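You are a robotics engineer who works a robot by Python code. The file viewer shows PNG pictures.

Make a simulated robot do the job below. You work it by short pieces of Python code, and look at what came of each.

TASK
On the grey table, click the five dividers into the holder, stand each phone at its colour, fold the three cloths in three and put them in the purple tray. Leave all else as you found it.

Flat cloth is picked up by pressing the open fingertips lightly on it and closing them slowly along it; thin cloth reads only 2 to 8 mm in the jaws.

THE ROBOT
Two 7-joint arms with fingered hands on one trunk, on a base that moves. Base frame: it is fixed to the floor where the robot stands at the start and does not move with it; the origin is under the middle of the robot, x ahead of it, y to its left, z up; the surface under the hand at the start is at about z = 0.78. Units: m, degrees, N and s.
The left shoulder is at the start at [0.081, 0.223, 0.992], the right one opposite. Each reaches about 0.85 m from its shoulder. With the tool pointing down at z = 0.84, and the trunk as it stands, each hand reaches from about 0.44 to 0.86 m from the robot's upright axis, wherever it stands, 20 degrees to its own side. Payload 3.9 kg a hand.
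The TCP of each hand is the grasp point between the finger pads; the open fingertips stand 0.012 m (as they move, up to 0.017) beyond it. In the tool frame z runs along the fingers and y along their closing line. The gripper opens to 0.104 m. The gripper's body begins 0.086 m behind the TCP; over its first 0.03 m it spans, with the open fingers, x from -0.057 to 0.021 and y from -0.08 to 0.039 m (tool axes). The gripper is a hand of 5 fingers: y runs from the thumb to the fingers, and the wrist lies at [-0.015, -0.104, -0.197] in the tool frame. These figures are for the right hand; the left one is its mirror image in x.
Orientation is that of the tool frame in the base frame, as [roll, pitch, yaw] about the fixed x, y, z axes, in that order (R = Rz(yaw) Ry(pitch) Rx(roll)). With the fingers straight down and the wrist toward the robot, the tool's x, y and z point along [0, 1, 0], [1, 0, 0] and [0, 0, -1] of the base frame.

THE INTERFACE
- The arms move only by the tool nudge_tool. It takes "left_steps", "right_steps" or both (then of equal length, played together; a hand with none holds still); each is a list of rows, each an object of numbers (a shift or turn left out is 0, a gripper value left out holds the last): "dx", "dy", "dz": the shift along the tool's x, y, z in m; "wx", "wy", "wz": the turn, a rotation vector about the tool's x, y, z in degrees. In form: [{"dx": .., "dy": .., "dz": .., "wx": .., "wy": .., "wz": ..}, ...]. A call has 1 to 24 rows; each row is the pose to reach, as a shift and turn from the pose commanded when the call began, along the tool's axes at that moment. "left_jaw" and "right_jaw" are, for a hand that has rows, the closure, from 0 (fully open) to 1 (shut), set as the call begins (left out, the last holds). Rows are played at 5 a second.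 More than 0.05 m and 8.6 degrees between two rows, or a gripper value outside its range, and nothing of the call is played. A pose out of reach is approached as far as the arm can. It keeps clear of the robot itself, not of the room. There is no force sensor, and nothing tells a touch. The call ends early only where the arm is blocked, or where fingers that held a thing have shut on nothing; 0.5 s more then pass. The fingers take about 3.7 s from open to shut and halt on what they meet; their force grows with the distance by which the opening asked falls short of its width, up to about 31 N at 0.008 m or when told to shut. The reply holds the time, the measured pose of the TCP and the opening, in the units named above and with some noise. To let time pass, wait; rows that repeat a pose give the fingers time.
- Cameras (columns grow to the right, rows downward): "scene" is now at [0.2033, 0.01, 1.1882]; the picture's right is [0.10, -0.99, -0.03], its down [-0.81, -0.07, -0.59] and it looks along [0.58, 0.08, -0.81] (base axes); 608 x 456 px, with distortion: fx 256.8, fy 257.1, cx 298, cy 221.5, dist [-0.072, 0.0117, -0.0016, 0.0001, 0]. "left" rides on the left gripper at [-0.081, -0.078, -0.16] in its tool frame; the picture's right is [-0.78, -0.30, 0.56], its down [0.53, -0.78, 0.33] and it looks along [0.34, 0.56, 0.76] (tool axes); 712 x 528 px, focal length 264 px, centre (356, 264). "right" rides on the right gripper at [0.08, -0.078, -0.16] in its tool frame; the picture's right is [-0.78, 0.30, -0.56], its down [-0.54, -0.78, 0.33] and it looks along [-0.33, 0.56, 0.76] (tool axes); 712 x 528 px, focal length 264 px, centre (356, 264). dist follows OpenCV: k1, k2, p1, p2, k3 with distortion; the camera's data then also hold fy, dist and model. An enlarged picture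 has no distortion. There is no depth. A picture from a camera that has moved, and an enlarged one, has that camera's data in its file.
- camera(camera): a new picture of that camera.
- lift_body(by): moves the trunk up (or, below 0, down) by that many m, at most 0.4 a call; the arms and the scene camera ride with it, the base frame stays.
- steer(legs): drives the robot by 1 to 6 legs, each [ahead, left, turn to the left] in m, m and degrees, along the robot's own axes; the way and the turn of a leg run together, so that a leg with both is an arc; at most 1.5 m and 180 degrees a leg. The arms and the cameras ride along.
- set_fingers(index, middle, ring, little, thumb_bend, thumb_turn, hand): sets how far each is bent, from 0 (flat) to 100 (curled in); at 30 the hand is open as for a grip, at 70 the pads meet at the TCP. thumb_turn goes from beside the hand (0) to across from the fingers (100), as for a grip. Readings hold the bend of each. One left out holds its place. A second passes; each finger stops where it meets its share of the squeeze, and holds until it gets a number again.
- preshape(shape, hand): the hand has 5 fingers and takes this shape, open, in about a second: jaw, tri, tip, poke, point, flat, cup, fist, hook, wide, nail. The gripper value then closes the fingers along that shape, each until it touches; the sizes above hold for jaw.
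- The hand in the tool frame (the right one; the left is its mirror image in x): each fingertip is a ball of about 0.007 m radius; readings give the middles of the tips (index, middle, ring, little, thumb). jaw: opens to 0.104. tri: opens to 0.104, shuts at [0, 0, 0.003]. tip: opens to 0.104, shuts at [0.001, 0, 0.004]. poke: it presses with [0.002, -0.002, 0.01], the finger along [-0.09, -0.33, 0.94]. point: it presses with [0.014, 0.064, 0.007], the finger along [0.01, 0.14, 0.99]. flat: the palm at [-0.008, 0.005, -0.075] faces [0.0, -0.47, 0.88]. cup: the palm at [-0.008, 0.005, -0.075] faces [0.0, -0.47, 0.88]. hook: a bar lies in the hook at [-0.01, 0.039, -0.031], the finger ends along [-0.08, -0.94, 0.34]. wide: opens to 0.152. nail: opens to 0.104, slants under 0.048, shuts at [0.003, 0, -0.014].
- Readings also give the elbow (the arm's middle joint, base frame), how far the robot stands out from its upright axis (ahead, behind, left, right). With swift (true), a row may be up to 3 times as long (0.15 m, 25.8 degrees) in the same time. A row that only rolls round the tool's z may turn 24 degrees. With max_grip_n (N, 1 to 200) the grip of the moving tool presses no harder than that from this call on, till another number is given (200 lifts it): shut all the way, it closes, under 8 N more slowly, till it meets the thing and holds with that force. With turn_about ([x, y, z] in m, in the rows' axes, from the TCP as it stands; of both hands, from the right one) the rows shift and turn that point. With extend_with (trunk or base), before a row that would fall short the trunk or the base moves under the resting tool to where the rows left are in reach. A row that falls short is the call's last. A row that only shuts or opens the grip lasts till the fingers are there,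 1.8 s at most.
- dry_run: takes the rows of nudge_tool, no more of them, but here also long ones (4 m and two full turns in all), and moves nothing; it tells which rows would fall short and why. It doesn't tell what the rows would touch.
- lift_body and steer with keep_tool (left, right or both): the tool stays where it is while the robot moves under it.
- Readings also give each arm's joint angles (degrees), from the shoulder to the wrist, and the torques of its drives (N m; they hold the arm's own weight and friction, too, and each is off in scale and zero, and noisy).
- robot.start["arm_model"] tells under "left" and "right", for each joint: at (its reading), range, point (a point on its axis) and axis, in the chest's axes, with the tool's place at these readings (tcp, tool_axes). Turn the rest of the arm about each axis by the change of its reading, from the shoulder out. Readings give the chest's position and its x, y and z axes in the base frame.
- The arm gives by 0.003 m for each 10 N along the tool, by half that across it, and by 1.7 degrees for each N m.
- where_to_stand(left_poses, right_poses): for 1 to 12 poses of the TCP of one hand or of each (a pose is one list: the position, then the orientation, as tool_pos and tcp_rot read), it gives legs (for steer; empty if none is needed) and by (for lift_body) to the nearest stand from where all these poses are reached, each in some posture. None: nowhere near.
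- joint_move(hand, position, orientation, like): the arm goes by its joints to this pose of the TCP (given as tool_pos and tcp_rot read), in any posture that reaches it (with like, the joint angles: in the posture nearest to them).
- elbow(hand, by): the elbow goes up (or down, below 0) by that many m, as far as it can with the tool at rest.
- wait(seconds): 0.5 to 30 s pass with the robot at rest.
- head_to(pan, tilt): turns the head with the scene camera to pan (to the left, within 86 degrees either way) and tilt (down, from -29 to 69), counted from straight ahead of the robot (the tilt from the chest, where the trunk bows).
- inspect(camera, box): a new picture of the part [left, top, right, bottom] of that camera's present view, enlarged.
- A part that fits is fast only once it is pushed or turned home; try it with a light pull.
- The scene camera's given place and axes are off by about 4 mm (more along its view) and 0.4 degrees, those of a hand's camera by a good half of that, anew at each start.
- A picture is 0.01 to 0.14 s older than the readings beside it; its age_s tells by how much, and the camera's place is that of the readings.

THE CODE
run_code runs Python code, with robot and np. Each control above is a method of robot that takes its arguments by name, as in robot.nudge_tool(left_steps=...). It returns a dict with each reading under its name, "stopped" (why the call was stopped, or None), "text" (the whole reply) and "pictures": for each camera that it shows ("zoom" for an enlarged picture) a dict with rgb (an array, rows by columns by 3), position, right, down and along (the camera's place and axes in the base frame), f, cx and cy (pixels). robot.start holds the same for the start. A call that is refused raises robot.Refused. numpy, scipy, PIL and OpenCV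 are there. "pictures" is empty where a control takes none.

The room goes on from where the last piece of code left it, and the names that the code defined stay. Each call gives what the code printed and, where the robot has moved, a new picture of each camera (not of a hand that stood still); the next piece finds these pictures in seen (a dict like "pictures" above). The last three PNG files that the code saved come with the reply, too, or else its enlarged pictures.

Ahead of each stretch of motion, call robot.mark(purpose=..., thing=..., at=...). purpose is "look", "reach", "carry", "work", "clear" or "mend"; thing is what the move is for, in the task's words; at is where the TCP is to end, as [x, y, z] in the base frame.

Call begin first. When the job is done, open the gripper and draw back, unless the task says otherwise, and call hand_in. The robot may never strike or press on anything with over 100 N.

Request:
begin()

```text
The code runs in /workdir/runs/start0.
t: 0.0
left_tool_pos: [0.5019, 0.2327, 0.9826]
left_tcp_rot: [-179.9, 0.1, 89.9]
left_gripper_width: 0.1037
left_shape: jaw
left_bend: [30.0, 30.0, 30.0, 30.0, 30.0, 97.0]
left_fingertips: [[-0.0054, 0.0583, 0.0031], [0.0108, 0.0597, 0.004], [0.0284, 0.0599, -0.0001], [0.0433, 0.0566, -0.0192], [-0.0001, -0.0592, 0.002]]
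left_joint angles: [118.5, 56.8, -68.8, 116.3, 79.5, -96.8, 56.5]
left_joint torques: [7.89, -1.64, 8.2, -1.73, -0.59, 0.51, 0.17]
left_elbow: [0.269, 0.487, 1.046]
right_tool_pos: [0.6048, -0.1228, 1.0126]
right_tcp_rot: [-180.0, 0.0, 90.0]
right_gripper_width: 0.1037
right_shape: jaw
right_bend: [30.0, 30.0, 30.0, 30.0, 30.0, 97.0]
right_fingertips: [[0.0057, 0.059, 0.0025], [-0.0112, 0.0583, 0.0045], [-0.0282, 0.0591, -0.0002], [-0.0429, 0.0579, -0.0182], [0.0005, -0.0592, 0.0025]]
right_joint angles: [113.7, 28.2, -62.1, 88.9, -115.1, 102.0, -128.0]
right_joint torques: [20.11, -0.82, 6.91, -1.1, -0.55, -0.32, -0.02]
right_elbow: [0.373, -0.362, 1.049]
trunk travel left (down, up): [-0.125, 0.267]
robot x, y, heading: [-0.0011, 0.002, 0.2]
stands out: [0.68, 0.44, 0.56, 0.44]
chest position: [0.0452, 0.0007, 1.001]
chest axes: [[0.9676, -0.0002, -0.2524], [0.0, 1.0, -0.0007], [0.2524, 0.0007, 0.9676]]
head pan, tilt: [6.1, 39.6]
at 0 s; pictures: scene, right, left
```

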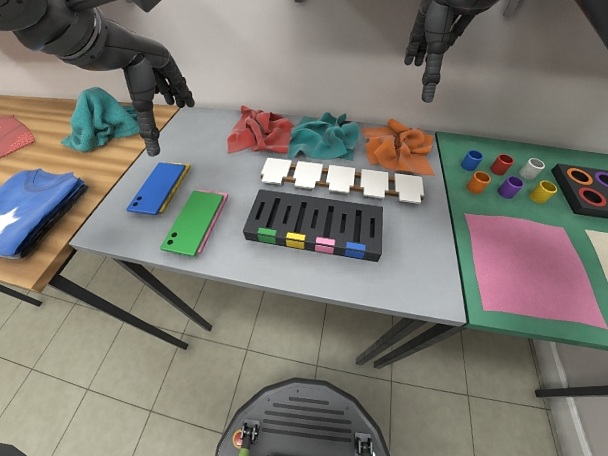

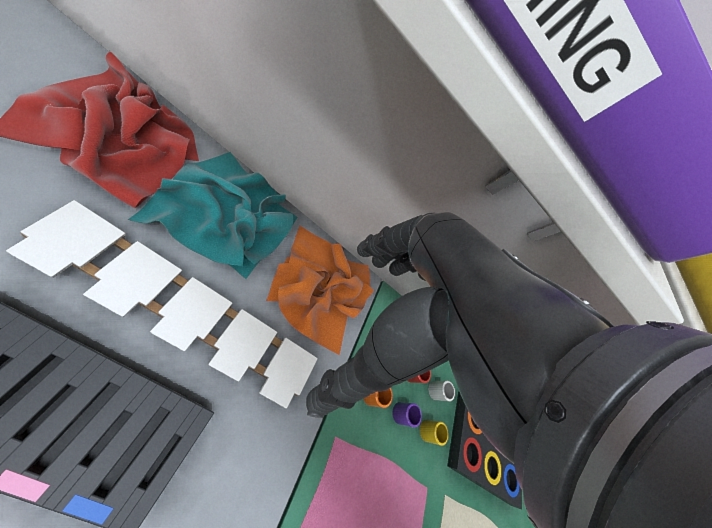

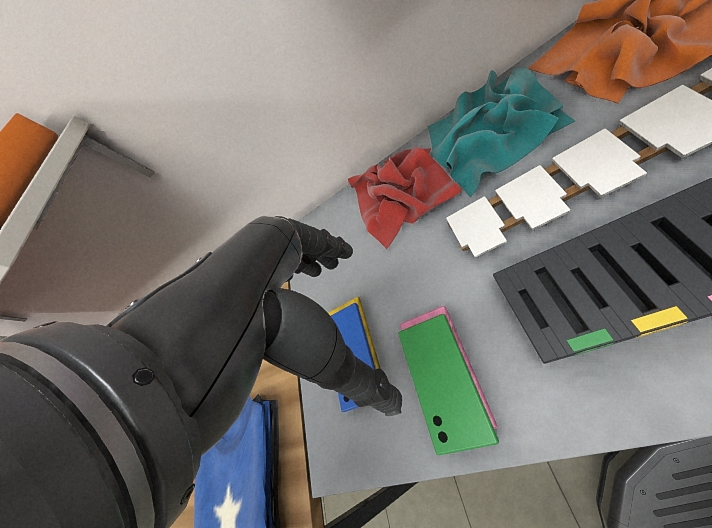

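```python
import json
print(robot.start.keys())
print(json.dumps({k:v for k,v in robot.start.items() if k not in('pictures','text')},default=str)[:5000])
for k,p in robot.start['pictures'].items():
    print(k,{a:b for a,b in p.items() if a!='rgb'})
r=robot.inspect(camera='scene',box=[230,140,440,290])
r=robot.inspect(camera='scene',box=[110,140,250,270])
r=robot.inspect(camera='scene',box=[220,80,450,200])
print({a:b for a,b in r['pictures']['zoom'].items() if a!='rgb'})
```

```text
dict_keys(['stopped', 'text', 't', 'left_tool_pos', 'left_tcp_rot', 'left_gripper_width', 'left_shape', 'left_bend', 'left_fingertips', 'left_joint angles', 'left_joint torques', 'left_elbow', 'right_tool_pos', 'right_tcp_rot', 'right_gripper_width', 'right_shape', 'right_bend', 'right_fingertips', 'right_joint angles', 'right_joint torques', 'right_elbow', 'trunk travel left (down, up)', 'robot x, y, heading', 'stands out', 'chest position', 'chest axes', 'head pan, tilt', 'pictures', 'arm_model'])
{"stopped": null, "t": 0.0, "left_tool_pos": [0.5019, 0.2327, 0.9826], "left_tcp_rot": [-179.9, 0.1, 89.9], "left_gripper_width": 0.1037, "left_shape": "jaw", "left_bend": [30.0, 30.0, 30.0, 30.0, 30.0, 97.0], "left_fingertips": [[-0.0054, 0.0583, 0.0031], [0.0108, 0.0597, 0.004], [0.0284, 0.0599, -0.0001], [0.0433, 0.0566, -0.0192], [-0.0001, -0.0592, 0.002]], "left_joint angles": [118.5, 56.8, -68.8, 116.3, 79.5, -96.8, 56.5], "left_joint torques": [7.89, -1.64, 8.2, -1.73, -0.59, 0.51, 0.17], "left_elbow": [0.269, 0.487, 1.046], "right_tool_pos": [0.6048, -0.1228, 1.0126], "right_tcp_rot": [-180.0, 0.0, 90.0], "right_gripper_width": 0.1037, "right_shape": "jaw", "right_bend": [30.0, 30.0, 30.0, 30.0, 30.0, 97.0], "right_fingertips": [[0.0057, 0.059, 0.0025], [-0.0112, 0.0583, 0.0045], [-0.0282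, 0.0591, -0.0002], [-0.0429, 0.0579, -0.0182], [0.0005, -0.0592, 0.0025]], "right_joint angles": [113.7, 28.2, -62.1, 88.9, -115.1, 102.0, -128.0], "right_joint torques": [20.11, -0.82, 6.91, -1.1, -0.55, -0.32, -0.02], "right_elbow": [0.373, -0.362, 1.049], "trunk travel left (down, up)": [-0.125, 0.267], "robot x, y, heading": [-0.0011, 0.002, 0.2], "stands out": [0.68, 0.44, 0.56, 0.44], "chest position": [0.0452, 0.0007, 1.001], "chest axes": [[0.9676, -0.0002, -0.2524], [0.0, 1.0, -0.0007], [0.2524, 0.0007, 0.9676]], "head pan, tilt": [6.1, 39.6], "arm_model": {"left": {"at": [118.45, 56.81, -68.76, 116.27, 79.55, -96.81, 56.46], "range": [[-66.0, 170.0], [-23.0, 147.0], [-147.0, 147.0], [2.0, 144.0], [-164.0, 164.0], [-115.0, 115.0], [-172.0, 172.0]], "point": [[0.0371, 0.1529, 0.0002], [0.037, 0.2224, 0.0003], [0.0843, 0.3046, 0.0261], [0.2046, 0.4863, 0.1001], [0.2416, 0.4166, 0.1597], [0.2922, 0.2463, 0.2633], [0.3353, 0.2463, 0.2292]], "axis": [[0.0002, -1.0, -0.0007], [-0.4789, -0.0007, 0.8779], [-0.4804, -0.8368, -0.2627], [0.7125, -0.1977, -0.6732], [-0.246, 0.8282, -0.5036], [-0.5169, -0.5516, -0.6547], [-0.785, 0.0003, 0.6195]], "slides": [false, false, false, false, false, false, false], "tcp": [0.4433, 0.2313, 0.099], "tool_axes": [[0.001, 1.0, 0.0007], [0.9672, -0.0011, 0.2541], [0.2541, 0.0005, -0.9672]]}, "right": {"at": [113.7, 28.16, -62.14, 88.9, -115.15, 102.05, -127.99], "range": [[-66.0, 170.0], [-23.0, 147.0], [-147.0, 147.0], [2.0, 144.0], [-164.0, 164.0], [-115.0, 115.0], [-172.0, 172.0]], "point": [[0.0371, -0.1542, 0.0], [0.0371, -0.2237, 0.0], [0.1164, -0.2701, 0.035], [0.3051, -0.3628, 0.1286], [0.3413, -0.2981, 0.1939], [0.384, -0.1397, 0.318], [0.4272, -0.1396, 0.2839]], "axis": [[0.0002, -1.0, -0.0007], [0.4045, 0.0007, -0.9145], [0.8063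, -0.4721, 0.3563], [-0.5593, -0.4125, 0.719], [0.2079, 0.7699, 0.6034], [-0.4888, 0.6161, -0.6177], [0.7852, 0.0022, -0.6192]], "slides": [false, false, false, false, false, false, false], "tcp": [0.5352, -0.1242, 0.1539], "tool_axes": [[-0.0012, 1.0, 0.002], [0.9671, 0.0007, 0.2545], [0.2545, 0.0022, -0.9671]]}}}
scene {'position': array([0.2033, 0.01  , 1.1882]), 'right': array([ 0.1022, -0.9944, -0.026 ]), 'down': array([-0.8081, -0.0677, -0.5852]), 'along': array([ 0.5802,  0.0808, -0.8105]), 'f': 256.8, 'cx': 298.0, 'cy': 221.5, 'fy': 257.1, 'dist': array([-0.072 ,  0.0117, -0.0016,  0.0001,  0.    ]), 'model': 'radial', 'age_s': 0.021}
right {'position': array([ 0.5287, -0.0425,  1.1726]), 'right': array([ 0.2968, -0.7764,  0.556 ]), 'down': array([-0.7766, -0.5351, -0.3327]), 'along': array([ 0.5557, -0.3331, -0.7617]), 'f': 264.3, 'cx': 356.0, 'cy': 264.0, 'age_s': 0.054}
left {'position': array([0.4249, 0.1529, 1.1426]), 'right': array([-0.2973, -0.7763, -0.5557]), 'down': array([-0.7766,  0.5352, -0.3322]), 'along': array([ 0.5554,  0.3329, -0.7621]), 'f': 264.3, 'cx': 356.0, 'cy': 264.0, 'age_s': 0.052}
{'position': array([0.2033, 0.01  , 1.1882]), 'right': array([ 0.1022, -0.9944, -0.026 ]), 'down': array([-0.8081, -0.0677, -0.5852]), 'along': array([ 0.5802,  0.0808, -0.8105]), 'f': 653.3, 'cx': 203.7, 'cy': 442.0, 'age_s': 0.021}
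at 0 s; pictures: 002_zoom.png, 003_zoom.png, 004_zoom.png
```

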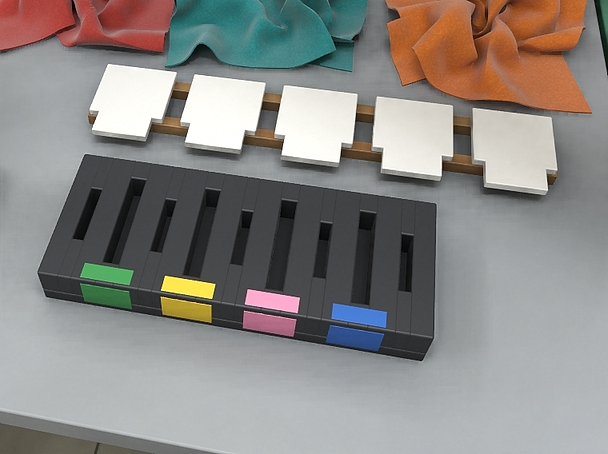

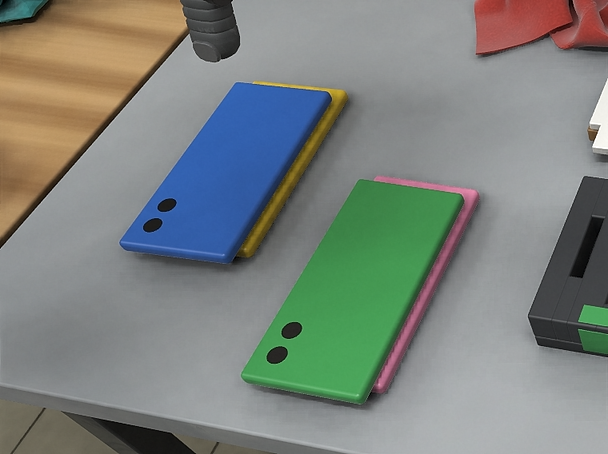

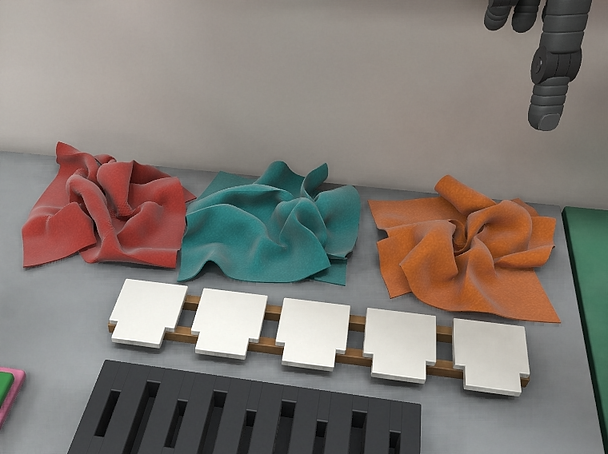

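```python
import cv2, pickle
from PIL import Image
from scipy.spatial.transform import Rotation as Rot
P0={k:v for k,v in robot.start['pictures'].items()}
def ray(p,u,v):
    x=(u-p['cx'])/p['f']; y=(v-p['cy'])/p.get('fy',p['f'])
    if 'dist' in p:
        K=np.array([[p['f'],0,p['cx']],[0,p.get('fy',p['f']),p['cy']],[0,0,1]])
        q=cv2.undistortPointsIter(np.array([[[u,v]]],float),K,np.array(p['dist']),None,None,(3,50,1e-9))[0,0]; x,y=q
    d=np.array(p['along'])+x*np.array(p['right'])+y*np.array(p['down'])
    return np.array(p['position']),d/np.linalg.norm(d)
def onz(p,u,v,z):
    o,d=ray(p,u,v); return o+d*(z-o[2])/d[2]
def proj(p,X):
    X=np.atleast_2d(np.array(X,float))-p['position']
    c=np.stack([X@p['right'],X@p['down'],X@p['along']],1)
    x=c[:,0]/c[:,2]; y=c[:,1]/c[:,2]
    if 'dist' in p:
        k1,k2,p1,p2,k3=p['dist']; r2=x*x+y*y; s=1+k1*r2+k2*r2*r2+k3*r2**3
        x,y=x*s+2*p1*x*y+p2*(r2+2*x*x), y*s+p1*(r2+2*y*y)+2*p2*x*y
    return np.stack([x*p['f']+p['cx'],y*p.get('fy',p['f'])+p['cy']],1)
def tri(obs):
    A=np.zeros((3,3));b=np.zeros(3);L=[]
    for p,u,v in obs:
        o,d=ray(p,u,v);M=np.eye(3)-np.outer(d,d);A+=M;b+=M@o;L.append((o,M))
    X=np.linalg.solve(A,b)
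    return X,[round(float(np.linalg.norm(M@(X-o))),4) for o,M in L]
def save(img,name): Image.fromarray(np.asarray(img).astype(np.uint8)).save(name)
def zoom(cam,box):
    return robot.inspect(camera=cam,box=list(box))['pictures']['zoom']
np.set_printoptions(precision=4,suppress=True,linewidth=160)
Z={}
Z['s_hold']=zoom('scene',[236,180,392,297])
Z['s_div']=zoom('scene',[255,140,430,215])
Z['s_ph']=zoom('scene',[115,150,245,260])
Z['r_hold']=zoom('right',[0,270,260,528])
Z['r_div']=zoom('right',[0,180,330,430])
Z['l_hold']=zoom('left',[480,160,712,380])
Z['l_div']=zoom('left',[430,60,712,270])
Z['l_ph']=zoom('left',[310,280,530,470])
robot.mark(purpose='look',thing='purple tray',at=[0.6048,-0.1228,1.0126])
r=robot.head_to(pan=-8,tilt=0)
print(r['text'])
```

```text
t: 1.5
left_tool_pos: [0.5021, 0.2322, 0.9823]
left_tcp_rot: [-179.9, 0.1, 89.9]
left_gripper_width: 0.1037
left_shape: jaw
left_bend: [30.0, 30.0, 30.0, 30.0, 30.0, 97.0]
left_fingertips: [[-0.0054, 0.0583, 0.0031], [0.0108, 0.0597, 0.004], [0.0284, 0.0599, -0.0001], [0.0433, 0.0566, -0.0192], [-0.0001, -0.0592, 0.002]]
left_joint angles: [118.4, 56.7, -68.8, 116.2, 79.6, -96.8, 56.5]
left_joint torques: [7.78, -1.87, 8.92, -1.62, -0.63, 0.53, 0.14]
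left_elbow: [0.269, 0.487, 1.046]
right_tool_pos: [0.6051, -0.1232, 1.0125]
right_tcp_rot: [-179.9, 0.0, 90.0]
right_gripper_width: 0.1037
right_shape: jaw
right_bend: [30.0, 30.0, 30.0, 30.0, 30.0, 97.0]
right_fingertips: [[0.0057, 0.059, 0.0025], [-0.0112, 0.0583, 0.0045], [-0.0282, 0.0591, -0.0002], [-0.0429, 0.0579, -0.0182], [0.0005, -0.0592, 0.0025]]
right_joint angles: [113.7, 28.2, -62.2, 88.8, -115.1, 102.0, -128.1]
right_joint torques: [20.06, 0.01, 7.78, -1.5, -0.55, -0.42, -0.01]
right_elbow: [0.373, -0.362, 1.049]
trunk travel left (down, up): [-0.125, 0.267]
robot x, y, heading: [-0.0011, 0.002, 0.2]
stands out: [0.68, 0.44, 0.56, 0.44]
chest position: [0.0452, 0.0007, 1.001]
chest axes: [[0.9676, -0.0001, -0.2524], [0.0, 1.0, -0.0007], [0.2524, 0.0007, 0.9676]]
head pan, tilt: [-8.0, 0.1]
at 1 s; pictures: scene, 010_zoom.png, 011_zoom.png, 012_zoom.png
```

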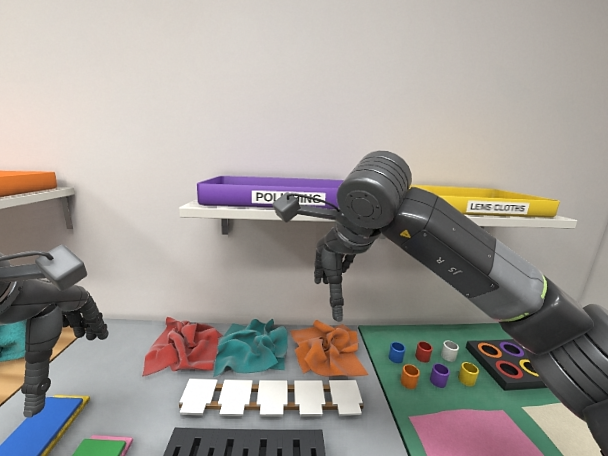

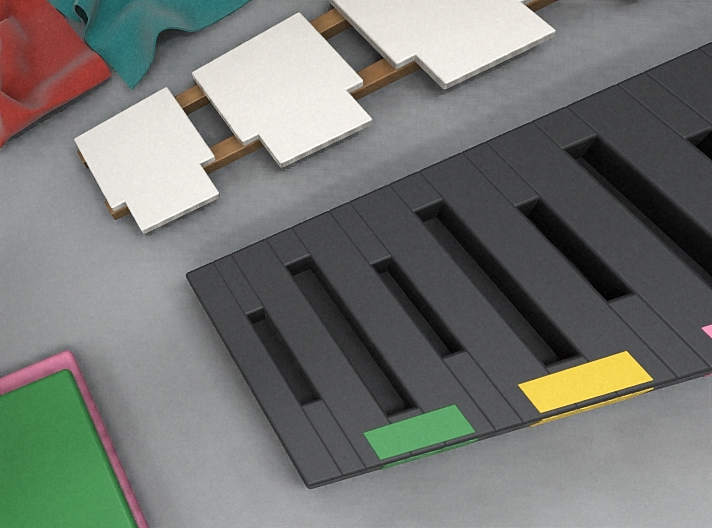

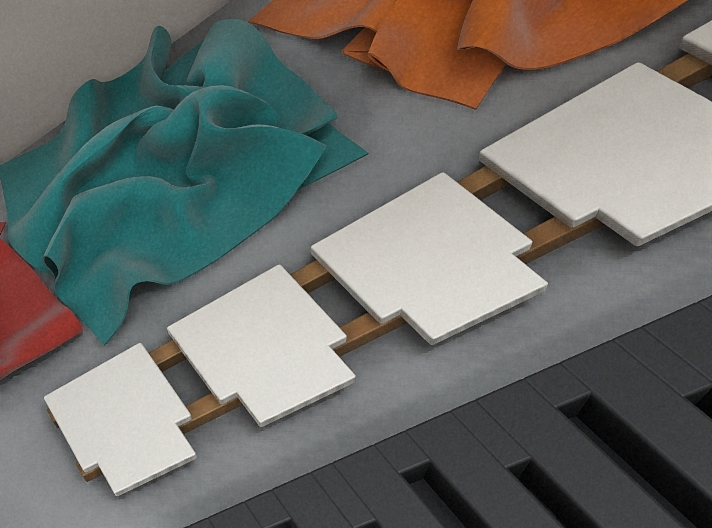

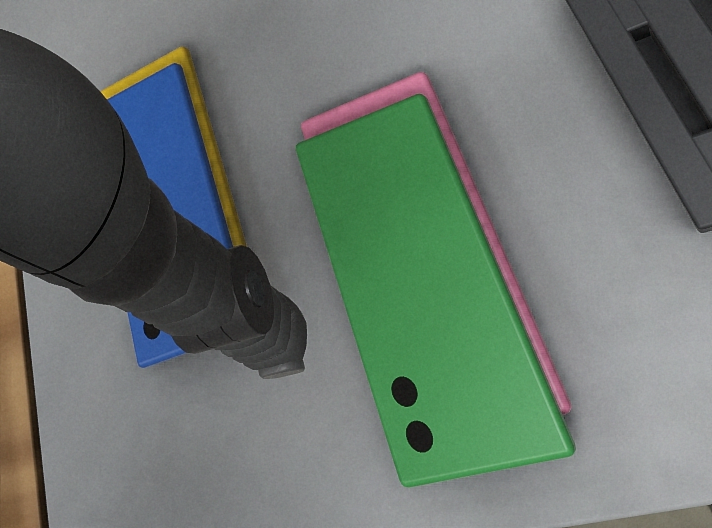

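```python
S1=seen['scene']
Z['s1_tray']=zoom('scene',[170,140,420,260])
Z['s1_cloth']=zoom('scene',[130,290,380,456])
import os
print(os.listdir('.'))
for k in Z:
    save(Z[k]['rgb'],f'/tmp/{k}.png'); print(k,Z[k]['rgb'].shape)
save(Z['s_hold']['rgb'],'a.png');save(Z['r_hold']['rgb'],'b.png');save(Z['r_div']['rgb'],'c.png')
```

```text
['now.json', '.link', '.new', '.mark', '.shown', 'printed.txt', 'pics']
s_hold (454, 608, 3)
s_div (454, 608, 3)
s_ph (454, 608, 3)
r_hold (528, 712, 3)
r_div (528, 712, 3)
l_hold (528, 712, 3)
l_div (528, 712, 3)
l_ph (528, 712, 3)
s1_tray (454, 608, 3)
s1_cloth (454, 608, 3)
at 1 s; pictures: a.png, b.png, c.png
```

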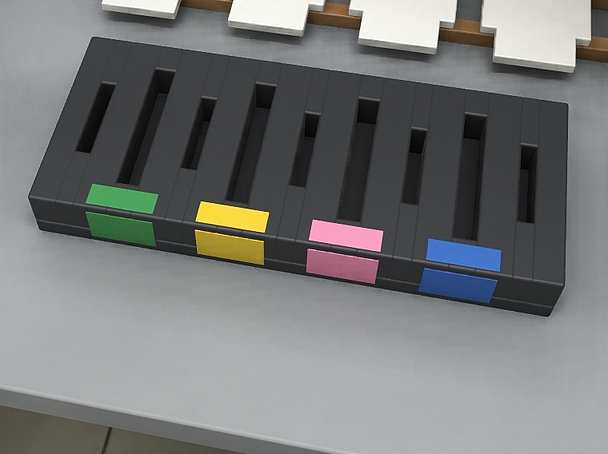

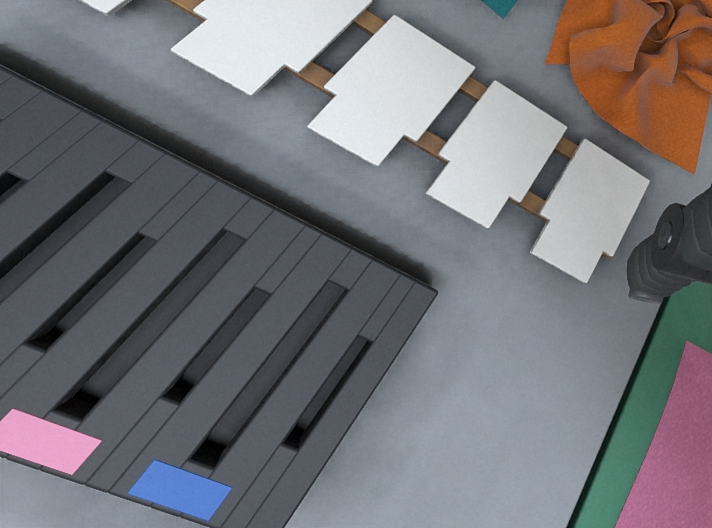

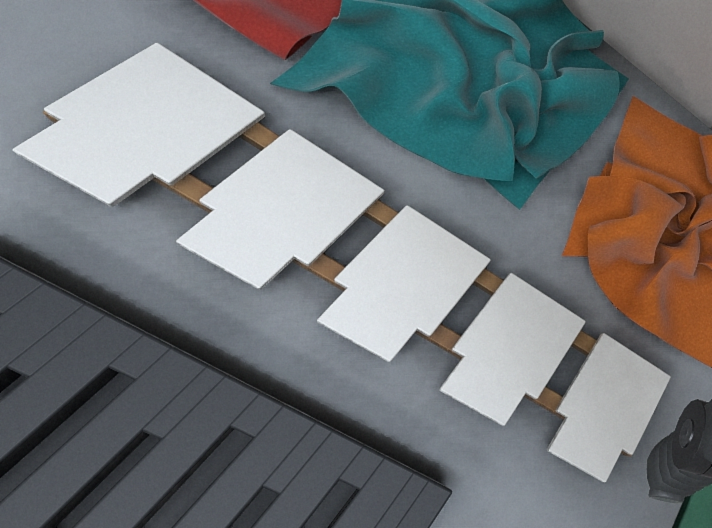

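```python
save(Z['s_div']['rgb'],'a.png');save(Z['s1_tray']['rgb'],'b.png');save(Z['s1_cloth']['rgb'],'c.png')
# divider 1 corners: back-left, back-right, tab front-right, tab front-left
print('D1')
print(tri([(Z['r_div'],156,43),(Z['l_div'],44,397)]))
print(tri([(Z['r_div'],265,113),(Z['l_div'],141,343)]))
print(tri([(Z['r_div'],110,204),(Z['l_div'],196,456)]))
print(tri([(Z['r_div'],12,150),(Z['l_div'],116,494)]))
print('D2')
print(tri([(Z['r_div'],290,129),(Z['l_div'],167,327)]))
print(tri([(Z['r_div'],384,190),(Z['l_div'],279,264)]))
print(tri([(Z['r_div'],259,288),(Z['l_div'],355,376)]))
print(tri([(Z['r_div'],176,241),(Z['l_div'],260,423)]))
print('D3')
print(tri([(Z['r_div'],407,206),(Z['l_div'],311,247)]))
print(tri([(Z['r_div'],490,260),(Z['l_div'],443,172)]))
print(tri([(Z['r_div'],390,361),(Z['l_div'],548,283)]))
print(tri([(Z['r_div'],317,320),(Z['l_div'],433,341)]))
print('holder')
print(tri([(Z['s_hold'],93,38),(Z['l_hold'],187,273)]))
print(tri([(Z['s_hold'],28,196),(Z['l_hold'],307,487)]))
print(tri([(Z['s_hold'],569,103),(Z['r_hold'],438,291)]))
```

```text
D1
(array([0.655 , 0.1429, 0.7937]), [0.0002, 0.0002])
(array([0.6504, 0.0854, 0.7917]), [0.0001, 0.0001])
(array([0.5762, 0.101 , 0.7917]), [0.0002, 0.0002])
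(array([0.5797, 0.142 , 0.7935]), [0.0003, 0.0003])
D2
(array([0.6489, 0.0708, 0.7928]), [0.0, 0.0])
(array([0.6436, 0.0134, 0.7921]), [0.0002, 0.0002])
(array([0.5694, 0.0287, 0.7933]), [0.0005, 0.0005])
(array([0.5734, 0.0701, 0.7928]), [0.0002, 0.0002])
D3
(array([ 0.642 , -0.0018,  0.7912]), [0.0004, 0.0004])
(array([ 0.6365, -0.0593,  0.7914]), [0.0006, 0.0006])
(array([ 0.5626, -0.0439,  0.7924]), [0.0007, 0.0007])
(array([ 0.5665, -0.0021,  0.7912]), [0.0002, 0.0002])
holder
(array([0.5429, 0.1348, 0.8111]), [0.0029, 0.0029])
(array([0.4406, 0.1457, 0.8144]), [0.0034, 0.0034])
(array([ 0.5172, -0.1058,  0.8154]), [0.0014, 0.0014])
at 1 s; pictures: a.png, b.png, c.png
```

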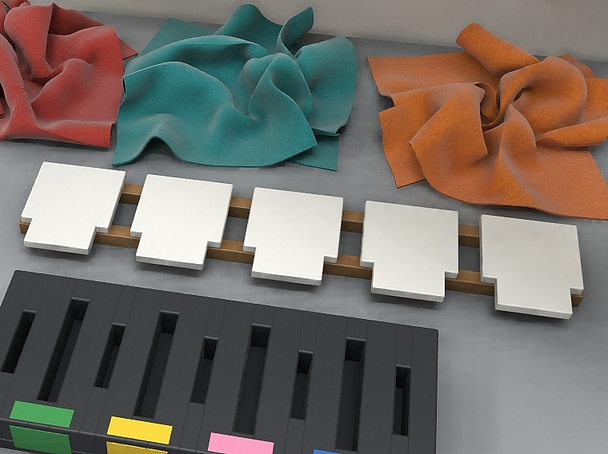

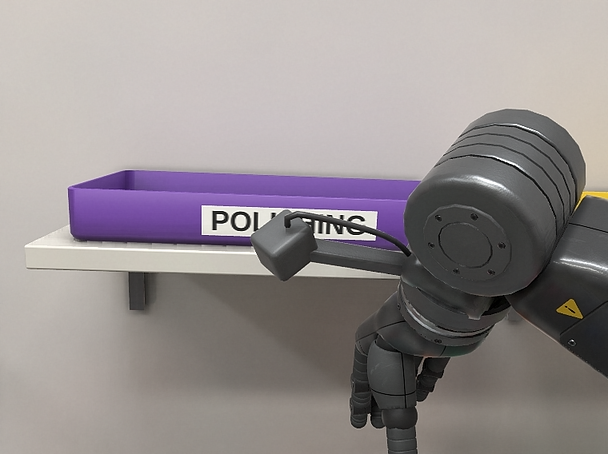

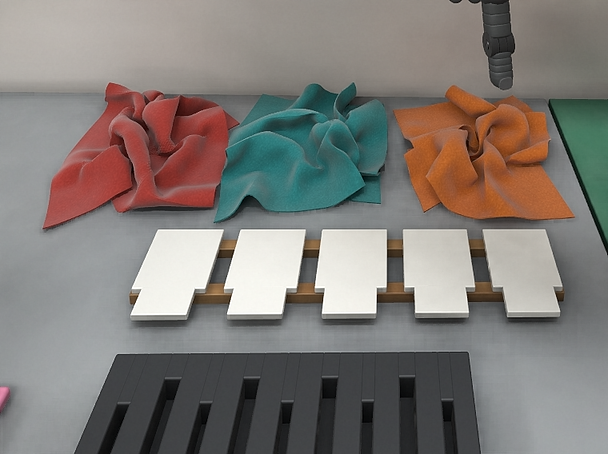

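```python
import time
def topview(p,z,x0,x1,y0,y1,res=0.0005,grid=0.02,gain=1.0):
    xs=np.arange(x1,x0,-res); ys=np.arange(y1,y0,-res)
    X,Y=np.meshgrid(xs,ys,indexing='ij')
    uv=proj(p,np.stack([X.ravel(),Y.ravel(),np.full(X.size,z)],1)).reshape(X.shape+(2,)).astype(np.float32)
    im=cv2.remap(np.ascontiguousarray(p['rgb']),uv[...,0],uv[...,1],cv2.INTER_CUBIC)
    im=np.clip(im.astype(float)*gain,0,255).astype(np.uint8)
    if grid:
        for gx in np.arange(np.ceil(x0/grid)*grid,x1,grid):
            r=int(round((x1-gx)/res)); cv2.line(im,(0,r),(8,r),(255,255,0),1); cv2.putText(im,f'{gx:.2f}',(9,r+4),0,0.35,(255,255,0),1)
            for gy in np.arange(np.ceil(y0/grid)*grid,y1,grid):
                c=int(round((y1-gy)/res)); cv2.circle(im,(c,r),1,(255,0,255),-1)
        for gy in np.arange(np.ceil(y0/grid)*grid,y1,grid):
            c=int(round((y1-gy)/res)); cv2.line(im,(c,0),(c,8),(255,255,0),1); cv2.putText(im,f'{gy:.2f}',(c-14,20),0,0.35,(255,255,0),1)
    return im
save(topview(P0['scene'],0.78,0.25,0.95,-0.4,0.6,0.001,0.05),'a.png')
save(topview(P0['left'],0.812,0.40,0.57,-0.13,0.17,0.0003,0.02,1.6),'b.png')
save(topview(P0['right'],0.812,0.40,0.57,-0.13,0.17,0.0003,0.02,1.6),'c.png')
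# label corners in both hand cameras
for nm,a,b in [('pink',(None),None)]: pass
print(tri([(P0['left'],*[709,296]),(P0['right'],*[7,470])]))
```

```text
(array([0.4381, 0.0147, 0.8096]), [0.0008, 0.0008])
at 1 s; pictures: a.png, b.png, c.png
```

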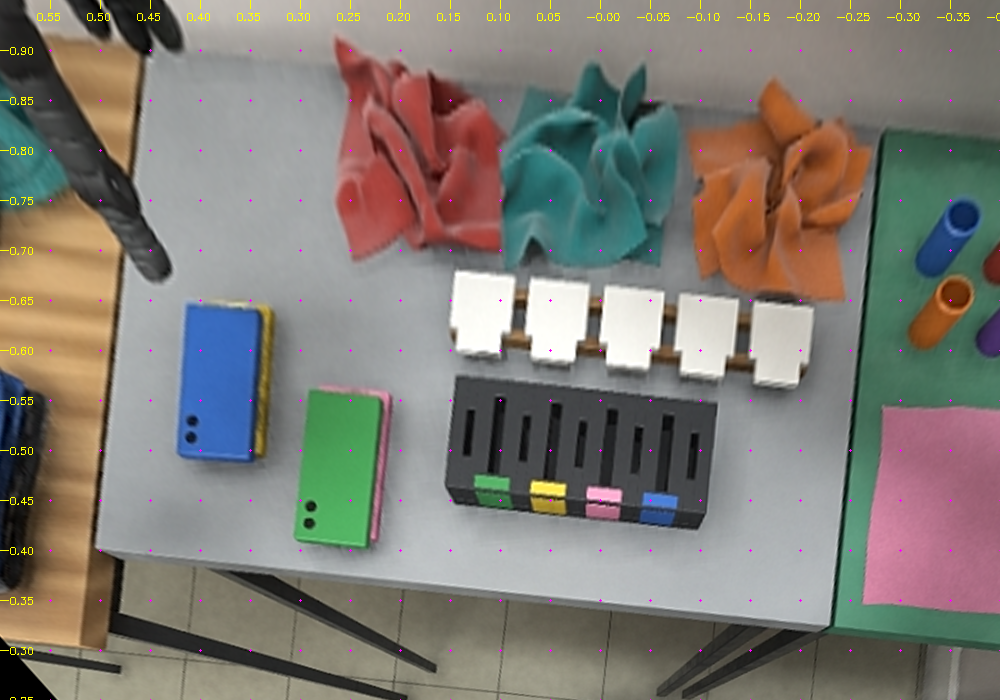

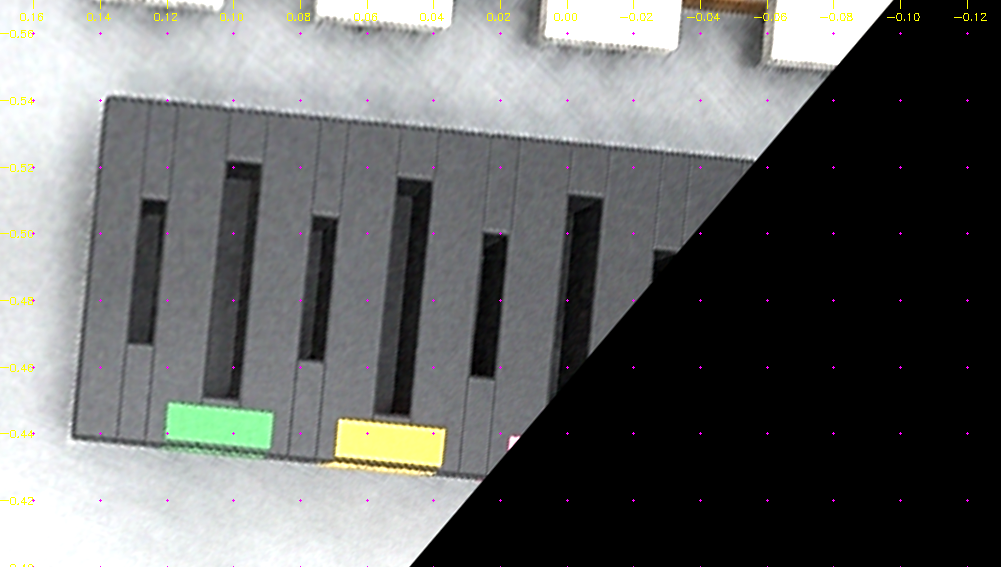

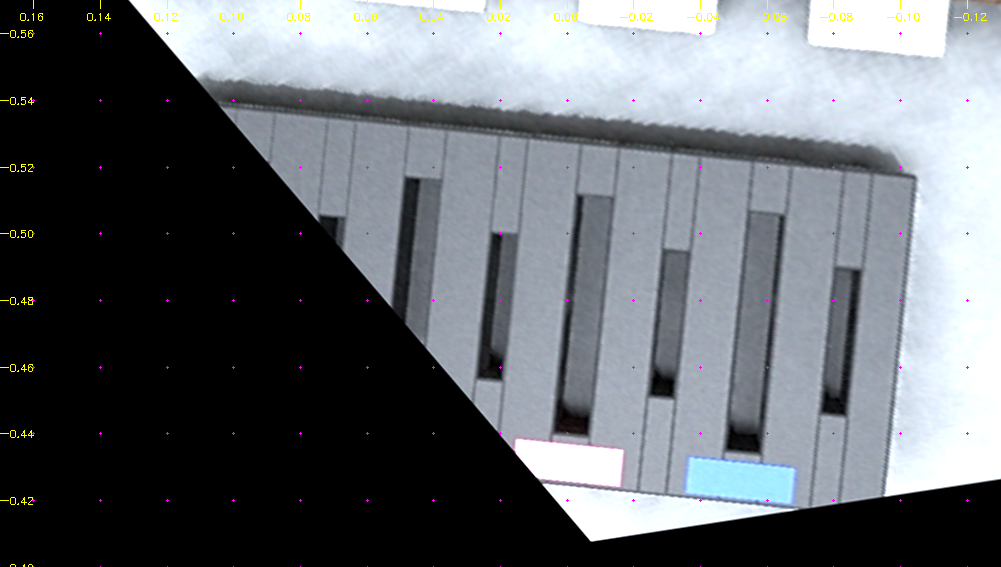

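```python
from scipy.optimize import least_squares
AM=robot.start['arm_model']
def rotv(ax,ang):
    ax=np.array(ax,float);ax=ax/np.linalg.norm(ax); return Rot.from_rotvec(ax*np.radians(ang)).as_matrix()
def _rod(a,t):
    K=np.array([[0,-a[2],a[1]],[a[2],0,-a[0]],[-a[1],a[0],0]]);return np.eye(3)+np.sin(t)*K+(1-np.cos(t))*K@K
for h in AM:
    AM[h]['A']=np.array([np.array(a)/np.linalg.norm(a) for a in AM[h]['axis']]);AM[h]['P']=np.array(AM[h]['point'])
    U,_,Vt=np.linalg.svd(np.array(AM[h]['tool_axes']).T);AM[h]['R0']=U@Vt
def fk(h,q,chest):
    m=AM[h];R=np.array(chest[1]);t=np.array(chest[0],float);pts=[];axs=[]
    for i in range(7):
        pts.append(R@m['P'][i]+t);axs.append(R@m['A'][i])
        Ri=_rod(m['A'][i],np.radians(q[i]-m['at'][i]));t=t+R@(m['P'][i]-Ri@m['P'][i]);R=R@Ri
    return R@np.array(m['tcp'])+t,R@m['R0'],np.array(pts),np.array(axs)
def chest_of(r): return (np.array(r['chest position']),np.array(r['chest axes']).T)
def Rof(rpy): return Rot.from_euler('xyz',rpy,degrees=True).as_matrix()
def rpy(R): return Rot.from_matrix(R).as_euler('xyz',degrees=True)
def ik(h,p,R,chest,q0,iters=60):
    rg=np.array(AM[h]['range']);q=np.array(q0,float)
    for it in range(iters):
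        pp,RR,pts,axs=fk(h,q,chest)
        e=np.r_[p-pp,0.3*Rot.from_matrix(R@RR.T).as_rotvec()]
        if np.linalg.norm(e)<2e-4: return q,True
        J=np.r_[np.cross(axs,pp-pts).T,0.3*axs.T]
        free=np.ones(7,bool)
        for k in range(3):
            Jf=J*free;dq=np.degrees(Jf.T@np.linalg.solve(Jf@Jf.T+1e-4*np.eye(6),e))
            dq*=min(1,20/max(abs(dq).max(),1e-9))
            bad=((q<=rg[:,0]+1e-6)&(dq<0))|((q>=rg[:,1]-1e-6)&(dq>0))
            if not bad.any():break
            free&=~bad
        q=np.clip(q+dq,rg[:,0],rg[:,1])
    return q,False
def margin(h,q):
    rg=np.array(AM[h]['range']);return np.minimum(q-rg[:,0],rg[:,1]-q).min()
rng=np.random.default_rng(0)
def ikall(h,p,R,chest,n=30):
    rg=np.array(AM[h]['range']);out=[]
    for i in range(n):
        q,ok=ik(h,np.array(p),R,chest,rng.uniform(rg[:,0],rg[:,1]),40)
        if ok: out.append(q)
    out.sort(key=lambda q:-margin(h,q));return out
def Ryz(y,z):
    z=np.array(z,float);z/=np.linalg.norm(z);y=np.array(y,float);y-=z*(y@z);y/=np.linalg.norm(y);return np.stack([np.cross(y,z),y,z],1)
C0=chest_of(robot.start)
print(fk('right',robot.start['right_joint angles'],C0)[:3])
TH=-5.5
ex=rotv([0,0,1],TH)@[1,0,0];ey=rotv([0,0,1],TH)@[0,1,0];ez=np.array([0,0,1.])
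def sd(a):return np.sin(np.radians(a))
def cd(a):return np.cos(np.radians(a))
for h,s in(('right',1),('left',-1)):
  for a in (20,30):
    Rp=Ryz(-s*ey,-cd(a)*ez-sd(a)*ex); Ri=Ryz(ex,s*cd(a)*ey-sd(a)*ez)
    for nm,p,R in(('pick1',[0.63,0.115,0.79],Rp),('pick5',[0.60,-0.175,0.79],Rp),('ins1',[0.49,0.125,0.86],Ri),('ins5',[0.47,-0.08,0.86],Ri)):
        o=ikall(h,p,R,C0,16)
        print(h,a,nm,len(o),[(np.round(q).tolist(),round(margin(h,q))) for q in o[:1]])
```

```text
(array([ 0.6019, -0.1236,  1.0152]), array([[-0.0011,  1.    ,  0.0024],
       [ 1.    ,  0.0011,  0.003 ],
       [ 0.003 ,  0.0024, -1.    ]]), array([[ 0.0811, -0.1535,  0.9917],
       [ 0.0811, -0.223 ,  0.9918],
       [ 0.1666, -0.2695,  1.0057],
       [ 0.3728, -0.3623,  1.0487],
       [ 0.4243, -0.2976,  1.1027],
       [ 0.497 , -0.1393,  1.2121],
       [ 0.5302, -0.1391,  1.1682]]))
right 20 pick1 0 []
right 20 pick5 3 [([118.0, 1.0, -134.0, 43.0, 113.0, -109.0, 119.0], 6)]
right 20 ins1 10 [([68.0, 24.0, -68.0, 122.0, 12.0, -54.0, 127.0], 22)]
right 20 ins5 12 [([-32.0, 138.0, 16.0, 135.0, 129.0, 41.0, 50.0], 9)]
right 30 pick1 0 []
right 30 pick5 0 []
right 30 ins1 8 [([98.0, 25.0, -93.0, 122.0, 20.0, -56.0, 146.0], 22)]
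right 30 ins5 8 [([32.0, 1.0, 5.0, 136.0, -137.0, 96.0, -130.0], 8)]
left 20 pick1 5 [([102.0, -21.0, 32.0, 3.0, 113.0, 114.0, -91.0], 1)]
left 20 pick5 0 []
left 20 ins1 14 [([32.0, 11.0, 13.0, 121.0, -109.0, 87.0, -138.0], 23)]
left 20 ins5 10 [([84.0, 40.0, -83.0, 124.0, 20.0, -32.0, 134.0], 20)]
left 30 pick1 0 []
left 30 pick5 0 []
left 30 ins1 14 [([95.0, 73.0, -88.0, 123.0, 96.0, -19.0, 57.0], 21)]
left 30 ins5 12 [([52.0, 20.0, -41.0, 125.0, 39.0, -66.0, 83.0], 19)]
at 1 s; pictures: none, as the robot has not moved
```

```python
st=r
def tipsW(r,h):
    return np.array(r[h+'_tool_pos'])+np.array(r[h+'_fingertips'])@Rof(r[h+'_tcp_rot']).T
def drawballs(p,X,rad=0.007,im=None,col=(255,255,0),gain=1):
    if im is None: im=np.clip(p['rgb'].astype(float)*gain,0,255).astype(np.uint8).copy()
    for x in np.atleast_2d(X):
        u=proj(p,x)[0];d=(x-p['position'])@p['along']
        cv2.circle(im,(int(u[0]*16),int(u[1]*16)),int(16*p['f']*rad/d),col,1,cv2.LINE_AA,4)
    return im
z1=zoom('scene',[0,250,130,430]);z2=zoom('right',[290,190,470,430]);z3=zoom('scene',[290,215,390,330])
save(drawballs(z1,tipsW(r,'left'),gain=1.5),'a.png');save(drawballs(z2,tipsW(r,'right'),gain=1.5),'b.png');save(drawballs(z3,tipsW(r,'right'),gain=1.5),'c.png')
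t0=time.time()
def chest_at(x,y,z,pitch=10,yaw=0): return (np.array([x,y,z]),rotv([0,0,1],yaw)@rotv([0,1,0],pitch))
h='right';s=1
for a in (20,):
  Rp=Ryz(-s*ey,-cd(a)*ez-sd(a)*ex); Ri=Ryz(ex,s*cd(a)*ey-sd(a)*ez)
  for cz in (1.0,1.12,1.25):
    for cx,cy in ((0.05,0.1),(0.05,0.25),(0.15,0.1),(0.15,0.25),(0.15,0.4)):
      C=chest_at(cx,cy,cz);row=[]
      for nm,p,R in(('pick1',[0.63,0.115,0.79],Rp),('pick5',[0.60,-0.175,0.79],Rp),('ins1',[0.49,0.125,0.86],Ri),('ins5',[0.47,-0.08,0.86],Ri)):
        o=ikall(h,p,R,C,20); row.append(round(margin(h,o[0])) if o else None)
      print(a,cz,cx,cy,row)
print(time.time()-t0)
```

```text
20 1.0 0.05 0.1 [None, 7, 13, 14]
20 1.0 0.05 0.25 [None, 13, 14, 33]
20 1.0 0.15 0.1 [0, 12, None, None]
20 1.0 0.15 0.25 [0, 5, None, 21]
20 1.0 0.15 0.4 [9, 23, 14, 32]
20 1.12 0.05 0.1 [None, 6, 24, 25]
20 1.12 0.05 0.25 [None, 17, 25, 44]
20 1.12 0.15 0.1 [1, 2, 9, 11]
20 1.12 0.15 0.25 [10, 10, 10, 32]
20 1.12 0.15 0.4 [17, 24, 25, 49]
20 1.25 0.05 0.1 [None, None, 45, 46]
20 1.25 0.05 0.25 [None, None, 45, 51]
20 1.25 0.15 0.1 [None, 17, 31, 33]
20 1.25 0.15 0.25 [15, 18, 32, 52]
20 1.25 0.15 0.4 [12, 34, 45, 45]
7.805636167526245
at 1 s; pictures: a.png, b.png, c.png
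```

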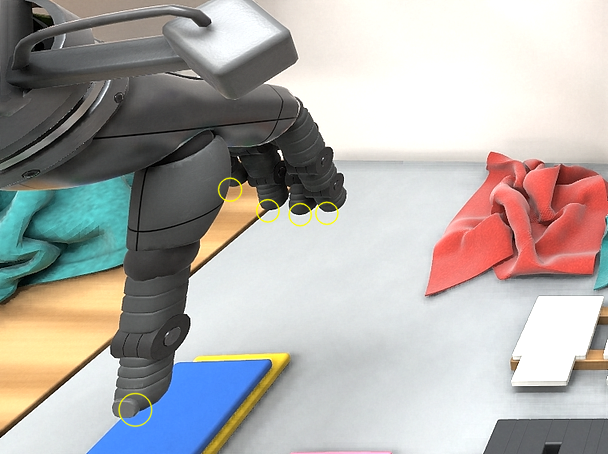

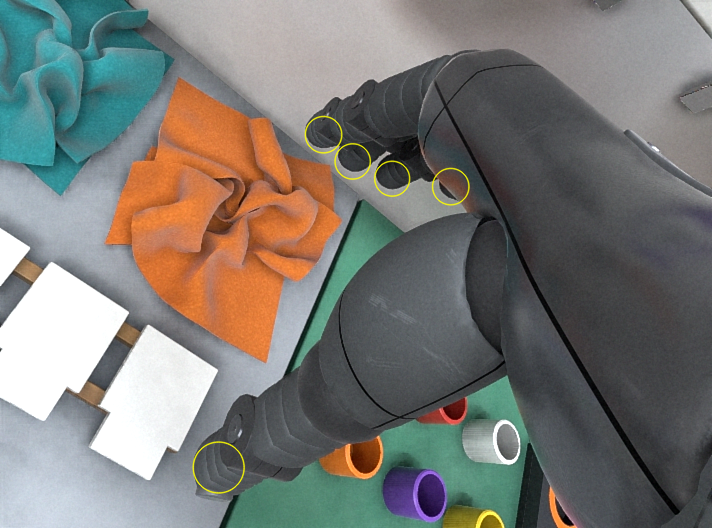

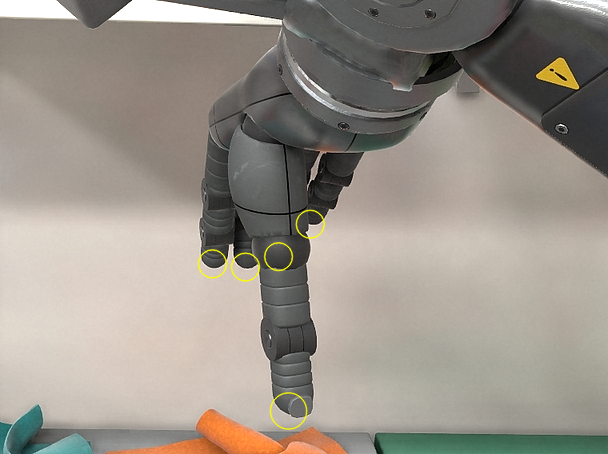

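```python
def plane(p,a,b):
    o,d1=ray(p,*a);_,d2=ray(p,*b);n=np.cross(d1,d2);n/=np.linalg.norm(n);return n,n@o
def hit(p,u,v,pl):
    o,d=ray(p,u,v);return o+d*(pl[1]-pl[0]@o)/(pl[0]@d)
T=Z['s1_tray']
# shelf front bottom edge in right cam: (375,0)-(640,322)
pl=plane(P0['right'],(375,2),(620,297))
print('shelf front bottom',hit(T,26,268,pl),hit(T,250,275,pl))
pl=plane(P0['right'],(438,2),(676,300))
print('shelf front top',hit(T,25,247,pl),hit(T,250,253,pl))
pl=plane(P0['right'],(466,2),(650,250))
print('tray bottom front',hit(T,75,239,pl),hit(T,250,245,pl))
pl=plane(P0['right'],(683,2),(711,90))
print('tray top front',hit(T,68,188,pl),hit(T,400,200,pl))
S=P0['scene']
for nm,uv in dict(fl=(69,243),fr=(466,322),bl=(181,106),br=(435,131),wood_fr=(32,283)).items(): print(nm,onz(S,*uv,0.78))
for nm,uv in dict(leg1=(210,329),leg2=(186,346),leg3=(360,362),leg4=(377,366)).items(): print(nm,onz(S,*uv,0.0))
for z in (0.2,0.3,0.4): print(z,onz(S,298,378,z),onz(S,222,440,z),onz(S,388,452,z))
save(cv2.resize(P0['scene']['rgb'][228:,:],None,fx=2,fy=2,interpolation=cv2.INTER_CUBIC),'a.png')
save(topview(Z['l_div'],0.792,0.55,0.68,-0.08,0.16,0.00025,0.01),'b.png')
save(topview(Z['s_div'],0.792,0.53,0.68,-0.22,0.16,0.00035,0.02),'c.png')
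```

```text
shelf front bottom [0.5557 0.0933 1.1677] [ 0.5819 -0.0261  1.1574]
shelf front top [1.1072 0.2669 1.0632] [ 0.8203 -0.0354  1.1191]
tray bottom front [0.8178 0.1301 1.1321] [ 0.744  -0.0323  1.1427]
tray top front [0.6482 0.092  1.1998] [ 0.6736 -0.1425  1.1928]
fl [0.4033 0.5035 0.78  ]
fr [ 0.3254 -0.2293  0.78  ]
bl [0.9025 0.4565 0.78  ]
br [ 0.8211 -0.283   0.78  ]
wood_fr [0.3145 0.5247 0.78  ]
leg1 [0.4273 0.4623 0.    ]
leg2 [0.344  0.5486 0.    ]
leg3 [ 0.3599 -0.2016  0.    ]
leg4 [ 0.3503 -0.2712  0.    ]
0.2 [0.2648 0.0422 0.2   ] [0.0674 0.2567 0.2   ] [ 0.0897 -0.2454  0.2   ]
0.3 [0.2586 0.0389 0.3   ] [0.0811 0.2317 0.3   ] [ 0.1012 -0.2196  0.3   ]
0.4 [0.2524 0.0357 0.4   ] [0.0949 0.2067 0.4   ] [ 0.1127 -0.1937  0.4   ]
at 1 s; pictures: a.png, b.png, c.png
```

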